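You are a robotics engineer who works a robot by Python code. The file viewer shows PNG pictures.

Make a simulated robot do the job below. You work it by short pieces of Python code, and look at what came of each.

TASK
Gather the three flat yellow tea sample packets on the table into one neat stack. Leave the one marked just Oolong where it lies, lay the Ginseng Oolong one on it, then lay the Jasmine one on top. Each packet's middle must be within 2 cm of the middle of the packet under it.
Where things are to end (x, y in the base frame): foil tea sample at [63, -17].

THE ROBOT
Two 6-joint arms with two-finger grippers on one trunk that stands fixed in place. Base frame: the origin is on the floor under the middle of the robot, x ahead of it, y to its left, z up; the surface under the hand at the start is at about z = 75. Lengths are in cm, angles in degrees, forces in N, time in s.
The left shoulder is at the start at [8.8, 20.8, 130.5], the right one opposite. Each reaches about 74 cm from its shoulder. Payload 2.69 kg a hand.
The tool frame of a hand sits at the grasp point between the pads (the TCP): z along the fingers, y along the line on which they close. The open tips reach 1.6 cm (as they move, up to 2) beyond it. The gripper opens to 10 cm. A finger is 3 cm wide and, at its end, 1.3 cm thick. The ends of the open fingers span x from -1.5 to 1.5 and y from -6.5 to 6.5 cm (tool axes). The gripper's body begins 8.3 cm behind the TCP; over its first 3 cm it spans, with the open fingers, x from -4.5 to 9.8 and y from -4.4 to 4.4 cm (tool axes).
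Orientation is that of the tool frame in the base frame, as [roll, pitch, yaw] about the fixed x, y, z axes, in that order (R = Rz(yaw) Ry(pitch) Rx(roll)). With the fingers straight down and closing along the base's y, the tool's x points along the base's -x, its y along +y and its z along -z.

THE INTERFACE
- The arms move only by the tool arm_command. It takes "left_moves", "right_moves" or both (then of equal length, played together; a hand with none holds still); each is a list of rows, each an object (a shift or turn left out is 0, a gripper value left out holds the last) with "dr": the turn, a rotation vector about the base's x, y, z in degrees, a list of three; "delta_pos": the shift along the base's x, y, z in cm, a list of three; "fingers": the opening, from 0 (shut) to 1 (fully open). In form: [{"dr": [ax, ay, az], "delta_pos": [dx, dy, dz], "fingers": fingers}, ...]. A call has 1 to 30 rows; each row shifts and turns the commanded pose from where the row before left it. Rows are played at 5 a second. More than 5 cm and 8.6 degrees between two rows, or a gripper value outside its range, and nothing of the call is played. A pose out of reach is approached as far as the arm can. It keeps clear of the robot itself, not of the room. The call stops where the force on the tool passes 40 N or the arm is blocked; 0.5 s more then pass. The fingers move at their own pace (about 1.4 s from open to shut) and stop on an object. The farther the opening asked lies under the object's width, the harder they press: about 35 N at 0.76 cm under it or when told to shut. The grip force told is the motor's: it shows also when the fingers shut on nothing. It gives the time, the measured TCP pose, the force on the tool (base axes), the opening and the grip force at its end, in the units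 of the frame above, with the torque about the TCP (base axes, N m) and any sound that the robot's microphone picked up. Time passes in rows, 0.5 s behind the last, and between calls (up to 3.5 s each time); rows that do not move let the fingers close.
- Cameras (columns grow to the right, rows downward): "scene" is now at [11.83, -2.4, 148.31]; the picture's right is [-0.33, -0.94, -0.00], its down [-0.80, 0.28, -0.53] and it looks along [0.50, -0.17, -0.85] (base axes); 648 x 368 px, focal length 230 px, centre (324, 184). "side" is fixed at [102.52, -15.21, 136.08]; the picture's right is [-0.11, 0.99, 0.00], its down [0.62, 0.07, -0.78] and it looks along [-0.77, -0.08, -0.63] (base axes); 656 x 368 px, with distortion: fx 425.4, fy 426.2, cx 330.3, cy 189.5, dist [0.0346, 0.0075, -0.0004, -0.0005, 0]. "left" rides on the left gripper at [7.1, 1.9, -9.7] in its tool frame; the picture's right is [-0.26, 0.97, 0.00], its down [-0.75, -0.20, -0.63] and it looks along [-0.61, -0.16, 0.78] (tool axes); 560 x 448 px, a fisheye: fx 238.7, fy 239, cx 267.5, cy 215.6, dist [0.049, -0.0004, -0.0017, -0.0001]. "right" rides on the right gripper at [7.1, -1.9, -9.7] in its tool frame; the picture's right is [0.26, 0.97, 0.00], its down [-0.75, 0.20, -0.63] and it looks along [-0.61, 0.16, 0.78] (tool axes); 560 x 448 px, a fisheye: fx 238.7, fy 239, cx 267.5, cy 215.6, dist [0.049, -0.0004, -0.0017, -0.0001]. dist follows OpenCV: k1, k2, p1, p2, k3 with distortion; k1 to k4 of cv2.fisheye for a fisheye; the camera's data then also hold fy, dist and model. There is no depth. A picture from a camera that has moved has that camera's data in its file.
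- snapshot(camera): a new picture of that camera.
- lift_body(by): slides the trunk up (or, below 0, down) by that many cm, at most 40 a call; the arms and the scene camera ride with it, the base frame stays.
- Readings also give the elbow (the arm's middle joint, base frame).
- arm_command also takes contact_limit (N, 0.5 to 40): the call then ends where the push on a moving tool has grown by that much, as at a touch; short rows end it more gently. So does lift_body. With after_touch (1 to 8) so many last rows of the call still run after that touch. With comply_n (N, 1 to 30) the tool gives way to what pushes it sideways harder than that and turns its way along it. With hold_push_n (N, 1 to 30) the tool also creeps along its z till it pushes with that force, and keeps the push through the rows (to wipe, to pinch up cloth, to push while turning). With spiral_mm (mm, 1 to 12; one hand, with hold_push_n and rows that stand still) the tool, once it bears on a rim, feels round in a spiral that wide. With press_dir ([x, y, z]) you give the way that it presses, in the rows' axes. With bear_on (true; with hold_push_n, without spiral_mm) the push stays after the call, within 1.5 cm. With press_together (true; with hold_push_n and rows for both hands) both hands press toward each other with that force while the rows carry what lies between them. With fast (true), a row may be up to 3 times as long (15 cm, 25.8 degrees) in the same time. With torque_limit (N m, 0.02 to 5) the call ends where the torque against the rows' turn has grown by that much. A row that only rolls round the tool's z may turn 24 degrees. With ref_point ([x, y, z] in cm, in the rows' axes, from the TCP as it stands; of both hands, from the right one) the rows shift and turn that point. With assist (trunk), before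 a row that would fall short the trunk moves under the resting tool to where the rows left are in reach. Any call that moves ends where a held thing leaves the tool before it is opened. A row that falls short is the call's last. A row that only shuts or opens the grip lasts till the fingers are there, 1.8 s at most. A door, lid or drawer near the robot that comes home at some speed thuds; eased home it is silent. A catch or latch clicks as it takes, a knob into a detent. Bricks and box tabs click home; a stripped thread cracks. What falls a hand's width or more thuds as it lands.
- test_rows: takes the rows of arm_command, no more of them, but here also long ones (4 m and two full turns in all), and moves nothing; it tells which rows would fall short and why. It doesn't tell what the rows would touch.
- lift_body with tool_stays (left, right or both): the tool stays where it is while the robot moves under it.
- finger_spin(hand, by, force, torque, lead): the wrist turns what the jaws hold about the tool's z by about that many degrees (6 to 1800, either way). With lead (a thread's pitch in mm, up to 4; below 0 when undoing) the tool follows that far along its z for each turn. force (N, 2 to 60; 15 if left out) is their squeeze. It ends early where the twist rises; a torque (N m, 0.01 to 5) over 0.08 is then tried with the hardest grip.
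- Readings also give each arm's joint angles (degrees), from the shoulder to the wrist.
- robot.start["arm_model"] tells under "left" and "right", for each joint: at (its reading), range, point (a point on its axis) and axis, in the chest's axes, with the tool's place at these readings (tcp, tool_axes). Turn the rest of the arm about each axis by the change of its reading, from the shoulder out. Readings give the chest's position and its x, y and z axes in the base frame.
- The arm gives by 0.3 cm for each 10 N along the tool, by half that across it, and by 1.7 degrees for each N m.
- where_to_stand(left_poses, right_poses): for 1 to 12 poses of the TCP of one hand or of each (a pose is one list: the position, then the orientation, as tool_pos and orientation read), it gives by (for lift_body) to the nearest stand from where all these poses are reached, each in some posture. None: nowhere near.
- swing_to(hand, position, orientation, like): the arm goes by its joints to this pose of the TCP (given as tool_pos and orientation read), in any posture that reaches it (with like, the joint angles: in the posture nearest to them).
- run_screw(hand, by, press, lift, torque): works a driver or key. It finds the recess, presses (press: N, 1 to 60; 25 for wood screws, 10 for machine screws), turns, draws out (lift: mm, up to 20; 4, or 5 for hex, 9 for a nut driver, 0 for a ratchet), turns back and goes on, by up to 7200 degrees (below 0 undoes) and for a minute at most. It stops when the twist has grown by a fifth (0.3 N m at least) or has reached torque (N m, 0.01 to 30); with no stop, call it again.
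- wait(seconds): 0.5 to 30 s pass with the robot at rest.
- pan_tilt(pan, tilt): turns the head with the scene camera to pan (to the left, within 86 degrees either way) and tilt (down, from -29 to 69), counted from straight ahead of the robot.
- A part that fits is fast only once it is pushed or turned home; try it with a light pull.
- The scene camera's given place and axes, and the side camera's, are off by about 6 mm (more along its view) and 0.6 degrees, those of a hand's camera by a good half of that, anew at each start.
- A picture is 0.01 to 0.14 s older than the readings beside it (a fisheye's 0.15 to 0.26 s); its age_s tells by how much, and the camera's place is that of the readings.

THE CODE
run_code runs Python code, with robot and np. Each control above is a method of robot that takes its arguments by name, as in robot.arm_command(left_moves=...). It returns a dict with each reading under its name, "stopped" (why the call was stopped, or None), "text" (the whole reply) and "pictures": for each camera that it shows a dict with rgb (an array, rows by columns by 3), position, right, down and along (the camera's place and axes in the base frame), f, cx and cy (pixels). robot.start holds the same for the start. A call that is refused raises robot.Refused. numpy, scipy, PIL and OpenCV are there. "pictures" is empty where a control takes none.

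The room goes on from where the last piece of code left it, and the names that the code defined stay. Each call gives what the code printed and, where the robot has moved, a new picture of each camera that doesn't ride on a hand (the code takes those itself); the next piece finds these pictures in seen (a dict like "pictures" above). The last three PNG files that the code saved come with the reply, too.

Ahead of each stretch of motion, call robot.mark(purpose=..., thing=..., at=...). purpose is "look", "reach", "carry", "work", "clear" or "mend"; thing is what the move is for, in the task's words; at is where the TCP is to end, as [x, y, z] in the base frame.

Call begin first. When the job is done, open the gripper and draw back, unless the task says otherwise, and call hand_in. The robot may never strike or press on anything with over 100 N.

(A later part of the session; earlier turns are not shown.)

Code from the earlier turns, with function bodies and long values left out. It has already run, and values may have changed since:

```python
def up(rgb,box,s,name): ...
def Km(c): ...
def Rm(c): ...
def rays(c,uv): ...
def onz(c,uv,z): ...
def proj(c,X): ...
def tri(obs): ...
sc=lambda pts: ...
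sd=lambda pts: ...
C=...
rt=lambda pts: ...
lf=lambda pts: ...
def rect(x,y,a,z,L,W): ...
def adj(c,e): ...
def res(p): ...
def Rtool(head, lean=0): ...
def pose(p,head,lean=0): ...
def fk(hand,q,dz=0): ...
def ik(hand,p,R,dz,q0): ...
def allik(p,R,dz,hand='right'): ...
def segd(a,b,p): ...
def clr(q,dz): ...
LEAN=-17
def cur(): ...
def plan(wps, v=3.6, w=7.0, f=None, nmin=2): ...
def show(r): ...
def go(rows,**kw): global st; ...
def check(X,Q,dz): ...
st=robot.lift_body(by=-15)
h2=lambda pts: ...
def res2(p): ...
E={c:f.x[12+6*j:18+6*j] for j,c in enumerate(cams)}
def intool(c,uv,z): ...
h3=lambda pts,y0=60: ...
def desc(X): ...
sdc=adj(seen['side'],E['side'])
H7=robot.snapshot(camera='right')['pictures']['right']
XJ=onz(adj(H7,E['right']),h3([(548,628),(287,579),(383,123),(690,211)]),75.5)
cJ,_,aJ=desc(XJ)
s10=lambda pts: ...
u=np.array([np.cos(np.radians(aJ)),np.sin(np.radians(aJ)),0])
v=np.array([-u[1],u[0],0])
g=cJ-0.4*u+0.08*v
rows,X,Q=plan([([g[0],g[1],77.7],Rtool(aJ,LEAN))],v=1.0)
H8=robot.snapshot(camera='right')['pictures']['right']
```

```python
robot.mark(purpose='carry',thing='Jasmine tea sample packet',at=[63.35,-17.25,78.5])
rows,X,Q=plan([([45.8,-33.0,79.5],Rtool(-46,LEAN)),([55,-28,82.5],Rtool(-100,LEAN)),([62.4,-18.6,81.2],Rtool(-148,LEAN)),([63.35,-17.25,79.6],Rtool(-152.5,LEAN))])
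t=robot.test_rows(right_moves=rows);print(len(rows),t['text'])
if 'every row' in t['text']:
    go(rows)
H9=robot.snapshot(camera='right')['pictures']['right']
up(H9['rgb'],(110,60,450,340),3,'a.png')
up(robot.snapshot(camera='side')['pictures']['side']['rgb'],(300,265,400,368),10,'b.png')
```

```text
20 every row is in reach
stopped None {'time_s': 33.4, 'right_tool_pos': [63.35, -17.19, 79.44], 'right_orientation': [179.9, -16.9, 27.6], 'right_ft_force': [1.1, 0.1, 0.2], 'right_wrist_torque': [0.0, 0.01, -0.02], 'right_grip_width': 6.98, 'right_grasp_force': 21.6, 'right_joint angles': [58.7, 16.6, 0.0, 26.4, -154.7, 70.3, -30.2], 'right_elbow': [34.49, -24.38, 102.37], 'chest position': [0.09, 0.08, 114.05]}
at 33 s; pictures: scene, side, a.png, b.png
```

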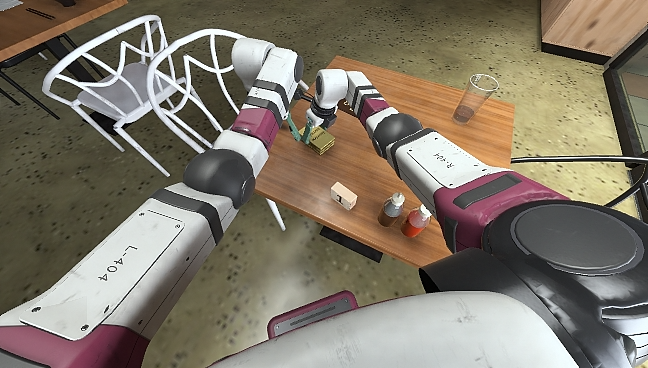

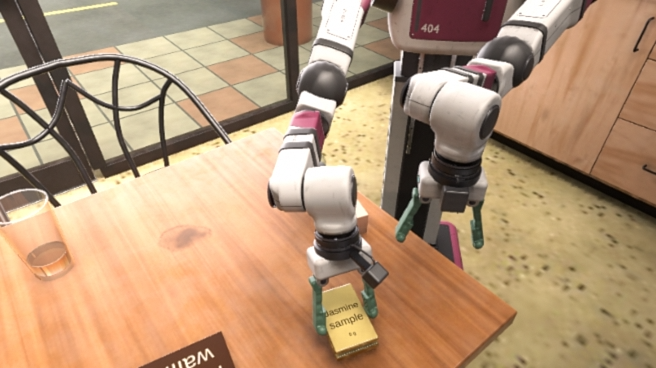

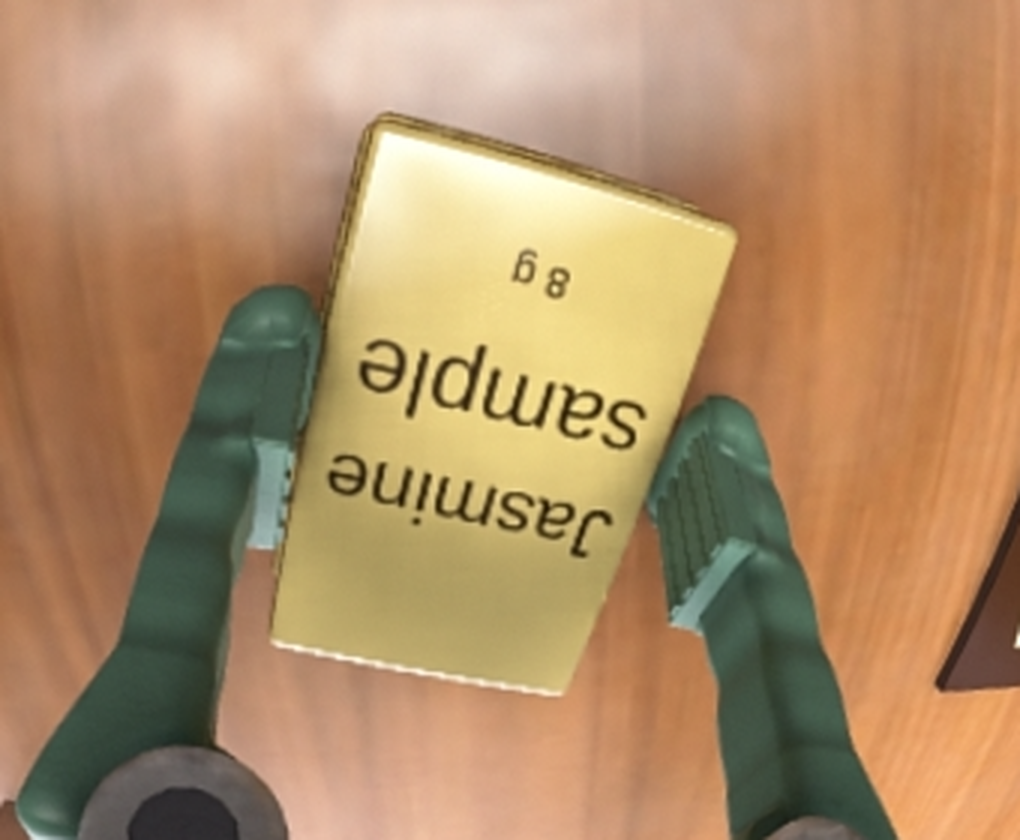

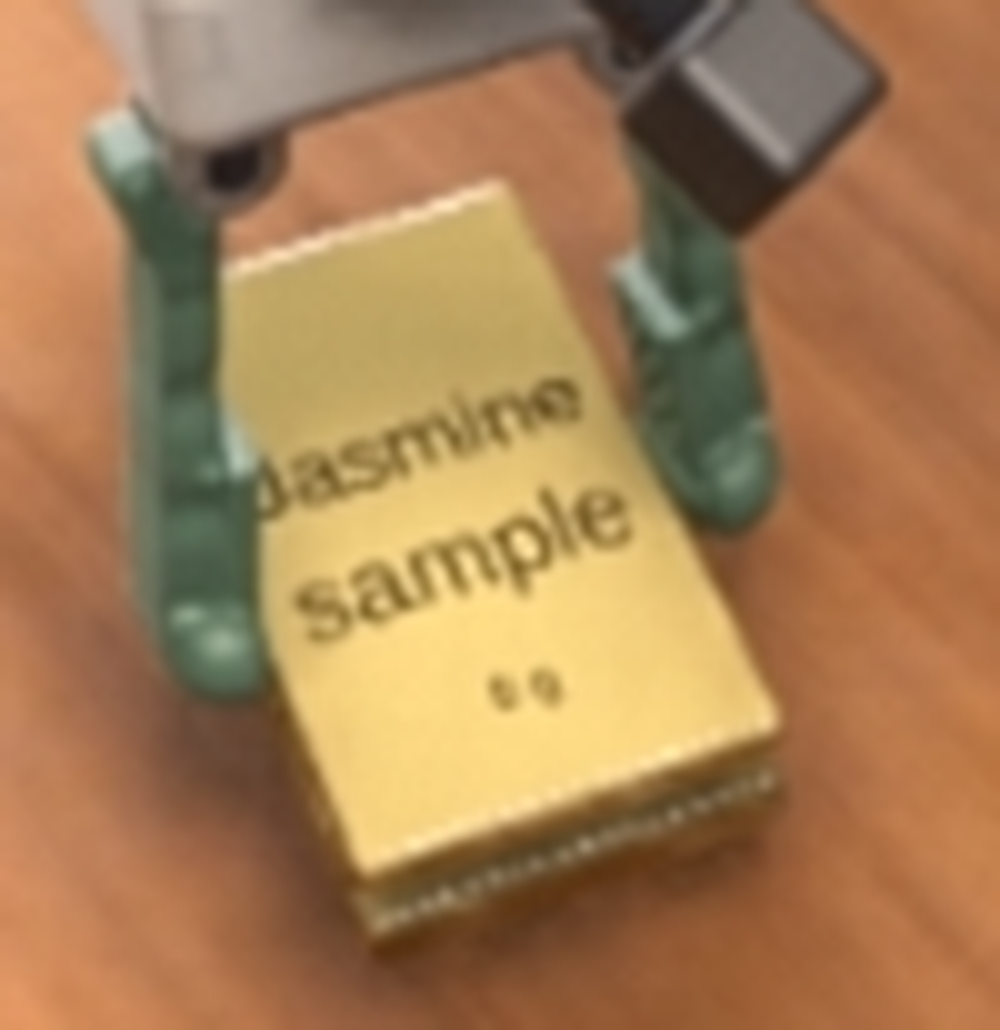

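```python
go([{'delta_pos':[0,0,-0.13]}]*12,contact_limit=2.5)
if st['stopped'] and st['right_tool_pos'][2]<78.85:
    robot.mark(purpose='clear',thing='Jasmine tea sample packet',at=[60.5,-22,89.5])
    go([{'fingers':0.9}])
    rows,X,Q=plan([([63.0,-17.5,82],Rtool(-152.5,LEAN)),([60.5,-22,89.5],Rtool(-152.5,LEAN))],v=2.8,f=1.0)
    t=robot.test_rows(right_moves=rows);print(len(rows),t['text'])
    if 'every row' in t['text'] and st['right_grip_width']>8.3: go(rows)
F=robot.snapshot(camera='side')['pictures']['side']
up(F['rgb'],(300,265,400,368),10,'b.png')
HF=robot.snapshot(camera='right')['pictures']['right'];LF=robot.snapshot(camera='left')['pictures']['left']
up(HF['rgb'],(110,0,450,340),3,'a.png');up(LF['rgb'],(0,60,260,320),4,'c.png')
```

```text
stopped stopped in row 8 (right hand): the force on the tool changed by as much as was asked; the commanded pose now lies on the row's line, as far along as the tool got {'time_s': 35.5, 'right_tool_pos': [63.44, -17.16, 78.74], 'right_orientation': [179.9, -16.9, 27.0], 'right_ft_force': [0.9, -0.4, 1.0], 'right_wrist_torque': [0.03, -0.02, 0.01], 'right_grip_width': 6.98, 'right_grasp_force': 21.1, 'right_joint angles': [60.1, 16.3, 0.0, 21.5, -154.4, 67.0, -31.2], 'right_elbow': [34.71, -24.31, 103.59], 'chest position': [0.05, 0.08, 114.05]}
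stopped None {'time_s': 36.2, 'right_tool_pos': [63.39, -17.15, 78.71], 'right_orientation': [179.9, -16.9, 27.0], 'right_ft_force': [0.1, 1.0, -1.2], 'right_mean force': [0.16, 0.0, 0.2], 'right_wrist_torque': [0.0, 0.0, -0.03], 'right_grip_width': 8.93, 'right_grasp_force': 0.1, 'right_joint angles': [59.8, 16.3, 0.0, 22.3, -154.4, 67.4, -31.0], 'right_elbow': [34.93, -24.46, 103.5], 'chest position': [0.08, 0.08, 114.05]}
7 every row is in reach
stopped None {'time_s': 37.9, 'right_tool_pos': [60.43, -22.25, 89.48], 'right_orientation': [179.9, -17.2, 27.6], 'right_ft_force': [-0.2, -0.2, -0.2], 'right_wrist_torque': [0.01, -0.02, 0.0], 'right_grip_width': 9.95, 'right_grasp_force': 0.1, 'right_joint angles': [52.9, 26.8, 0.0, 58.3, -148.0, 96.6, -24.3], 'right_elbow': [32.93, -30.12, 101.94], 'chest position': [0.07, 0.06, 114.05]}
at 38 s; pictures: scene, side, b.png, a.png, c.png
```

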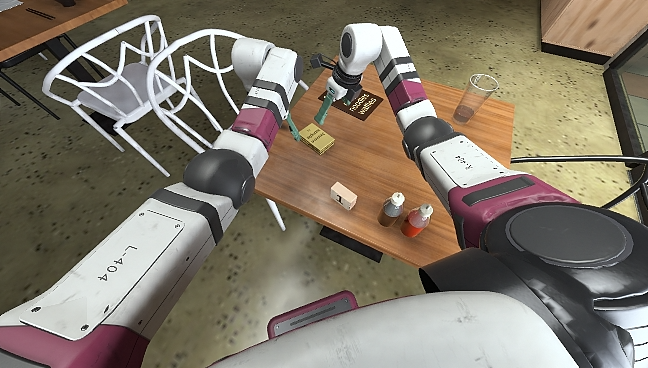

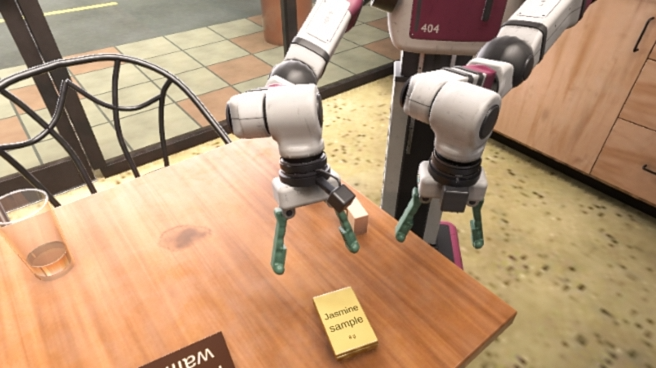

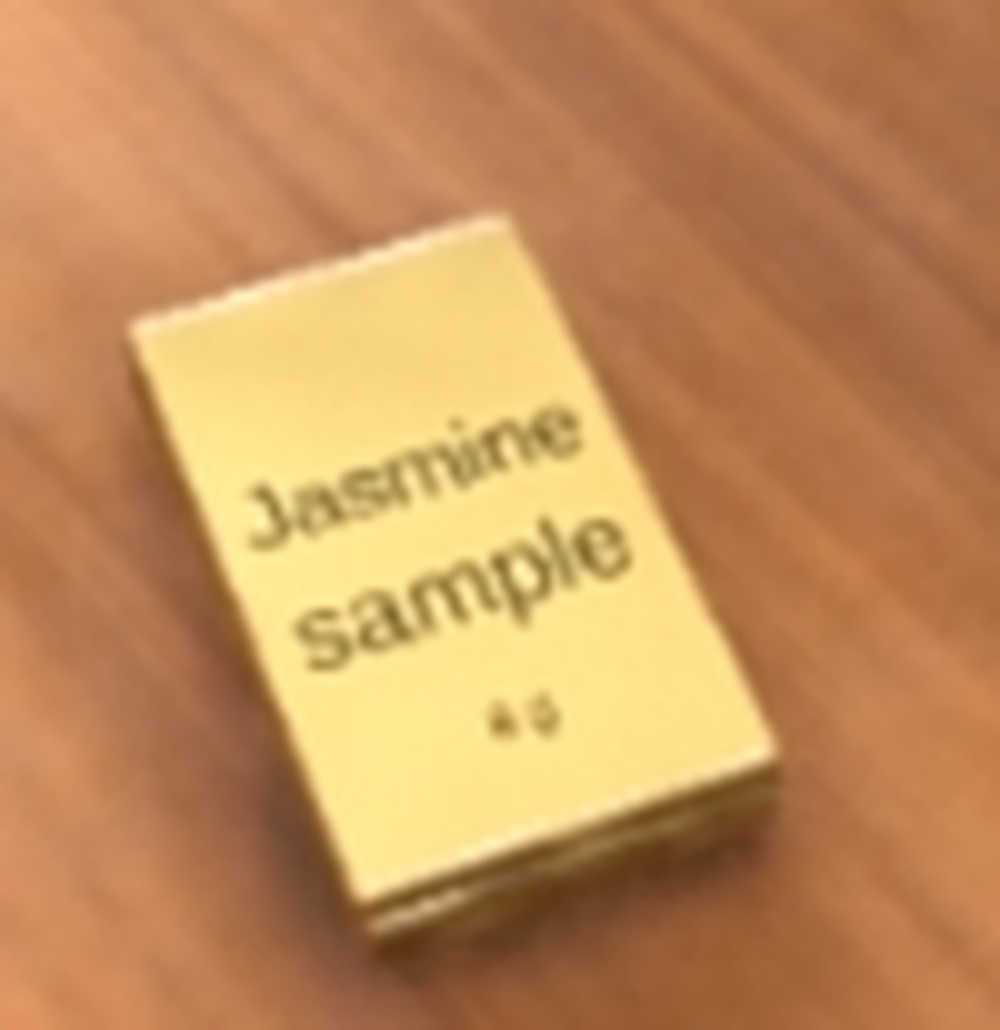

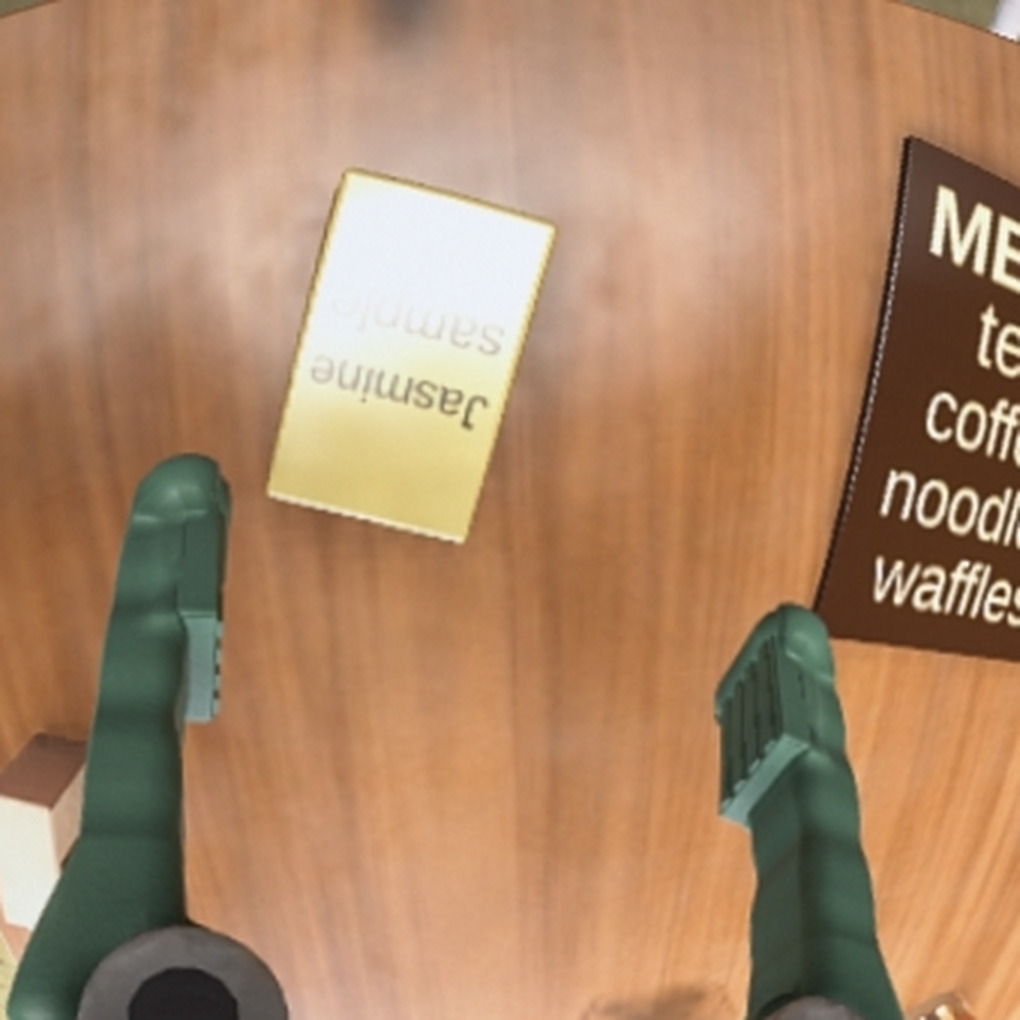

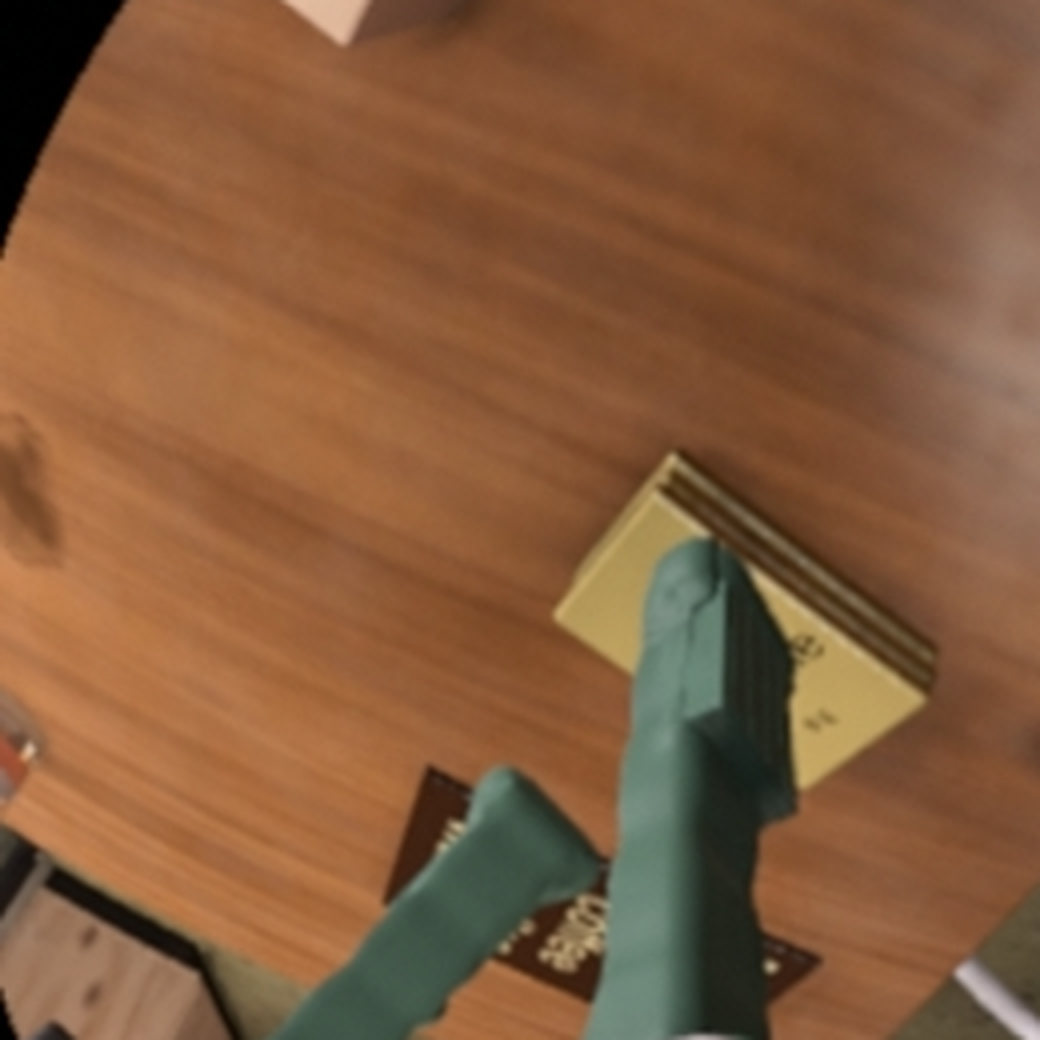

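```python
o=desc(onz(sdc,C['O']['side'],75.5));g_=desc(onz(sdc,s10([(131,362),(502,238),(785,782),(371,935)]),76.2));j=desc(onz(sdc,s10([(128,327),(503,210),(780,755),(362,903)]),76.9))
print(o,g_,j,sep='\n');print(np.linalg.norm((o[0]-g_[0])[:2]),np.linalg.norm((j[0]-g_[0])[:2]))
print(desc(onz(adj(HF,E['right']),h3([(465,544),(267,496),(346,168),(557,225)],0),76.9)))
```

```text
(array([ 63.02, -17.45,  75.5 ]), array([ 6.79, 10.77,  6.79, 10.73]), -152.44)
(array([ 63.2 , -17.58,  76.2 ]), array([ 6.79, 10.92,  6.83, 10.84]), -152.44)
(array([ 63.12, -17.66,  76.9 ]), array([ 6.77, 10.9 ,  6.82, 10.88]), -153.07)
0.21921936474144027 0.11787674940457354
(array([ 62.75, -17.6 ,  76.9 ]), array([ 6.92, 11.05,  6.94, 11.06]), -153.21)
at 38 s; pictures: none, as the robot has not moved
```

Request:
hand_in()

```text
Handed in.
```

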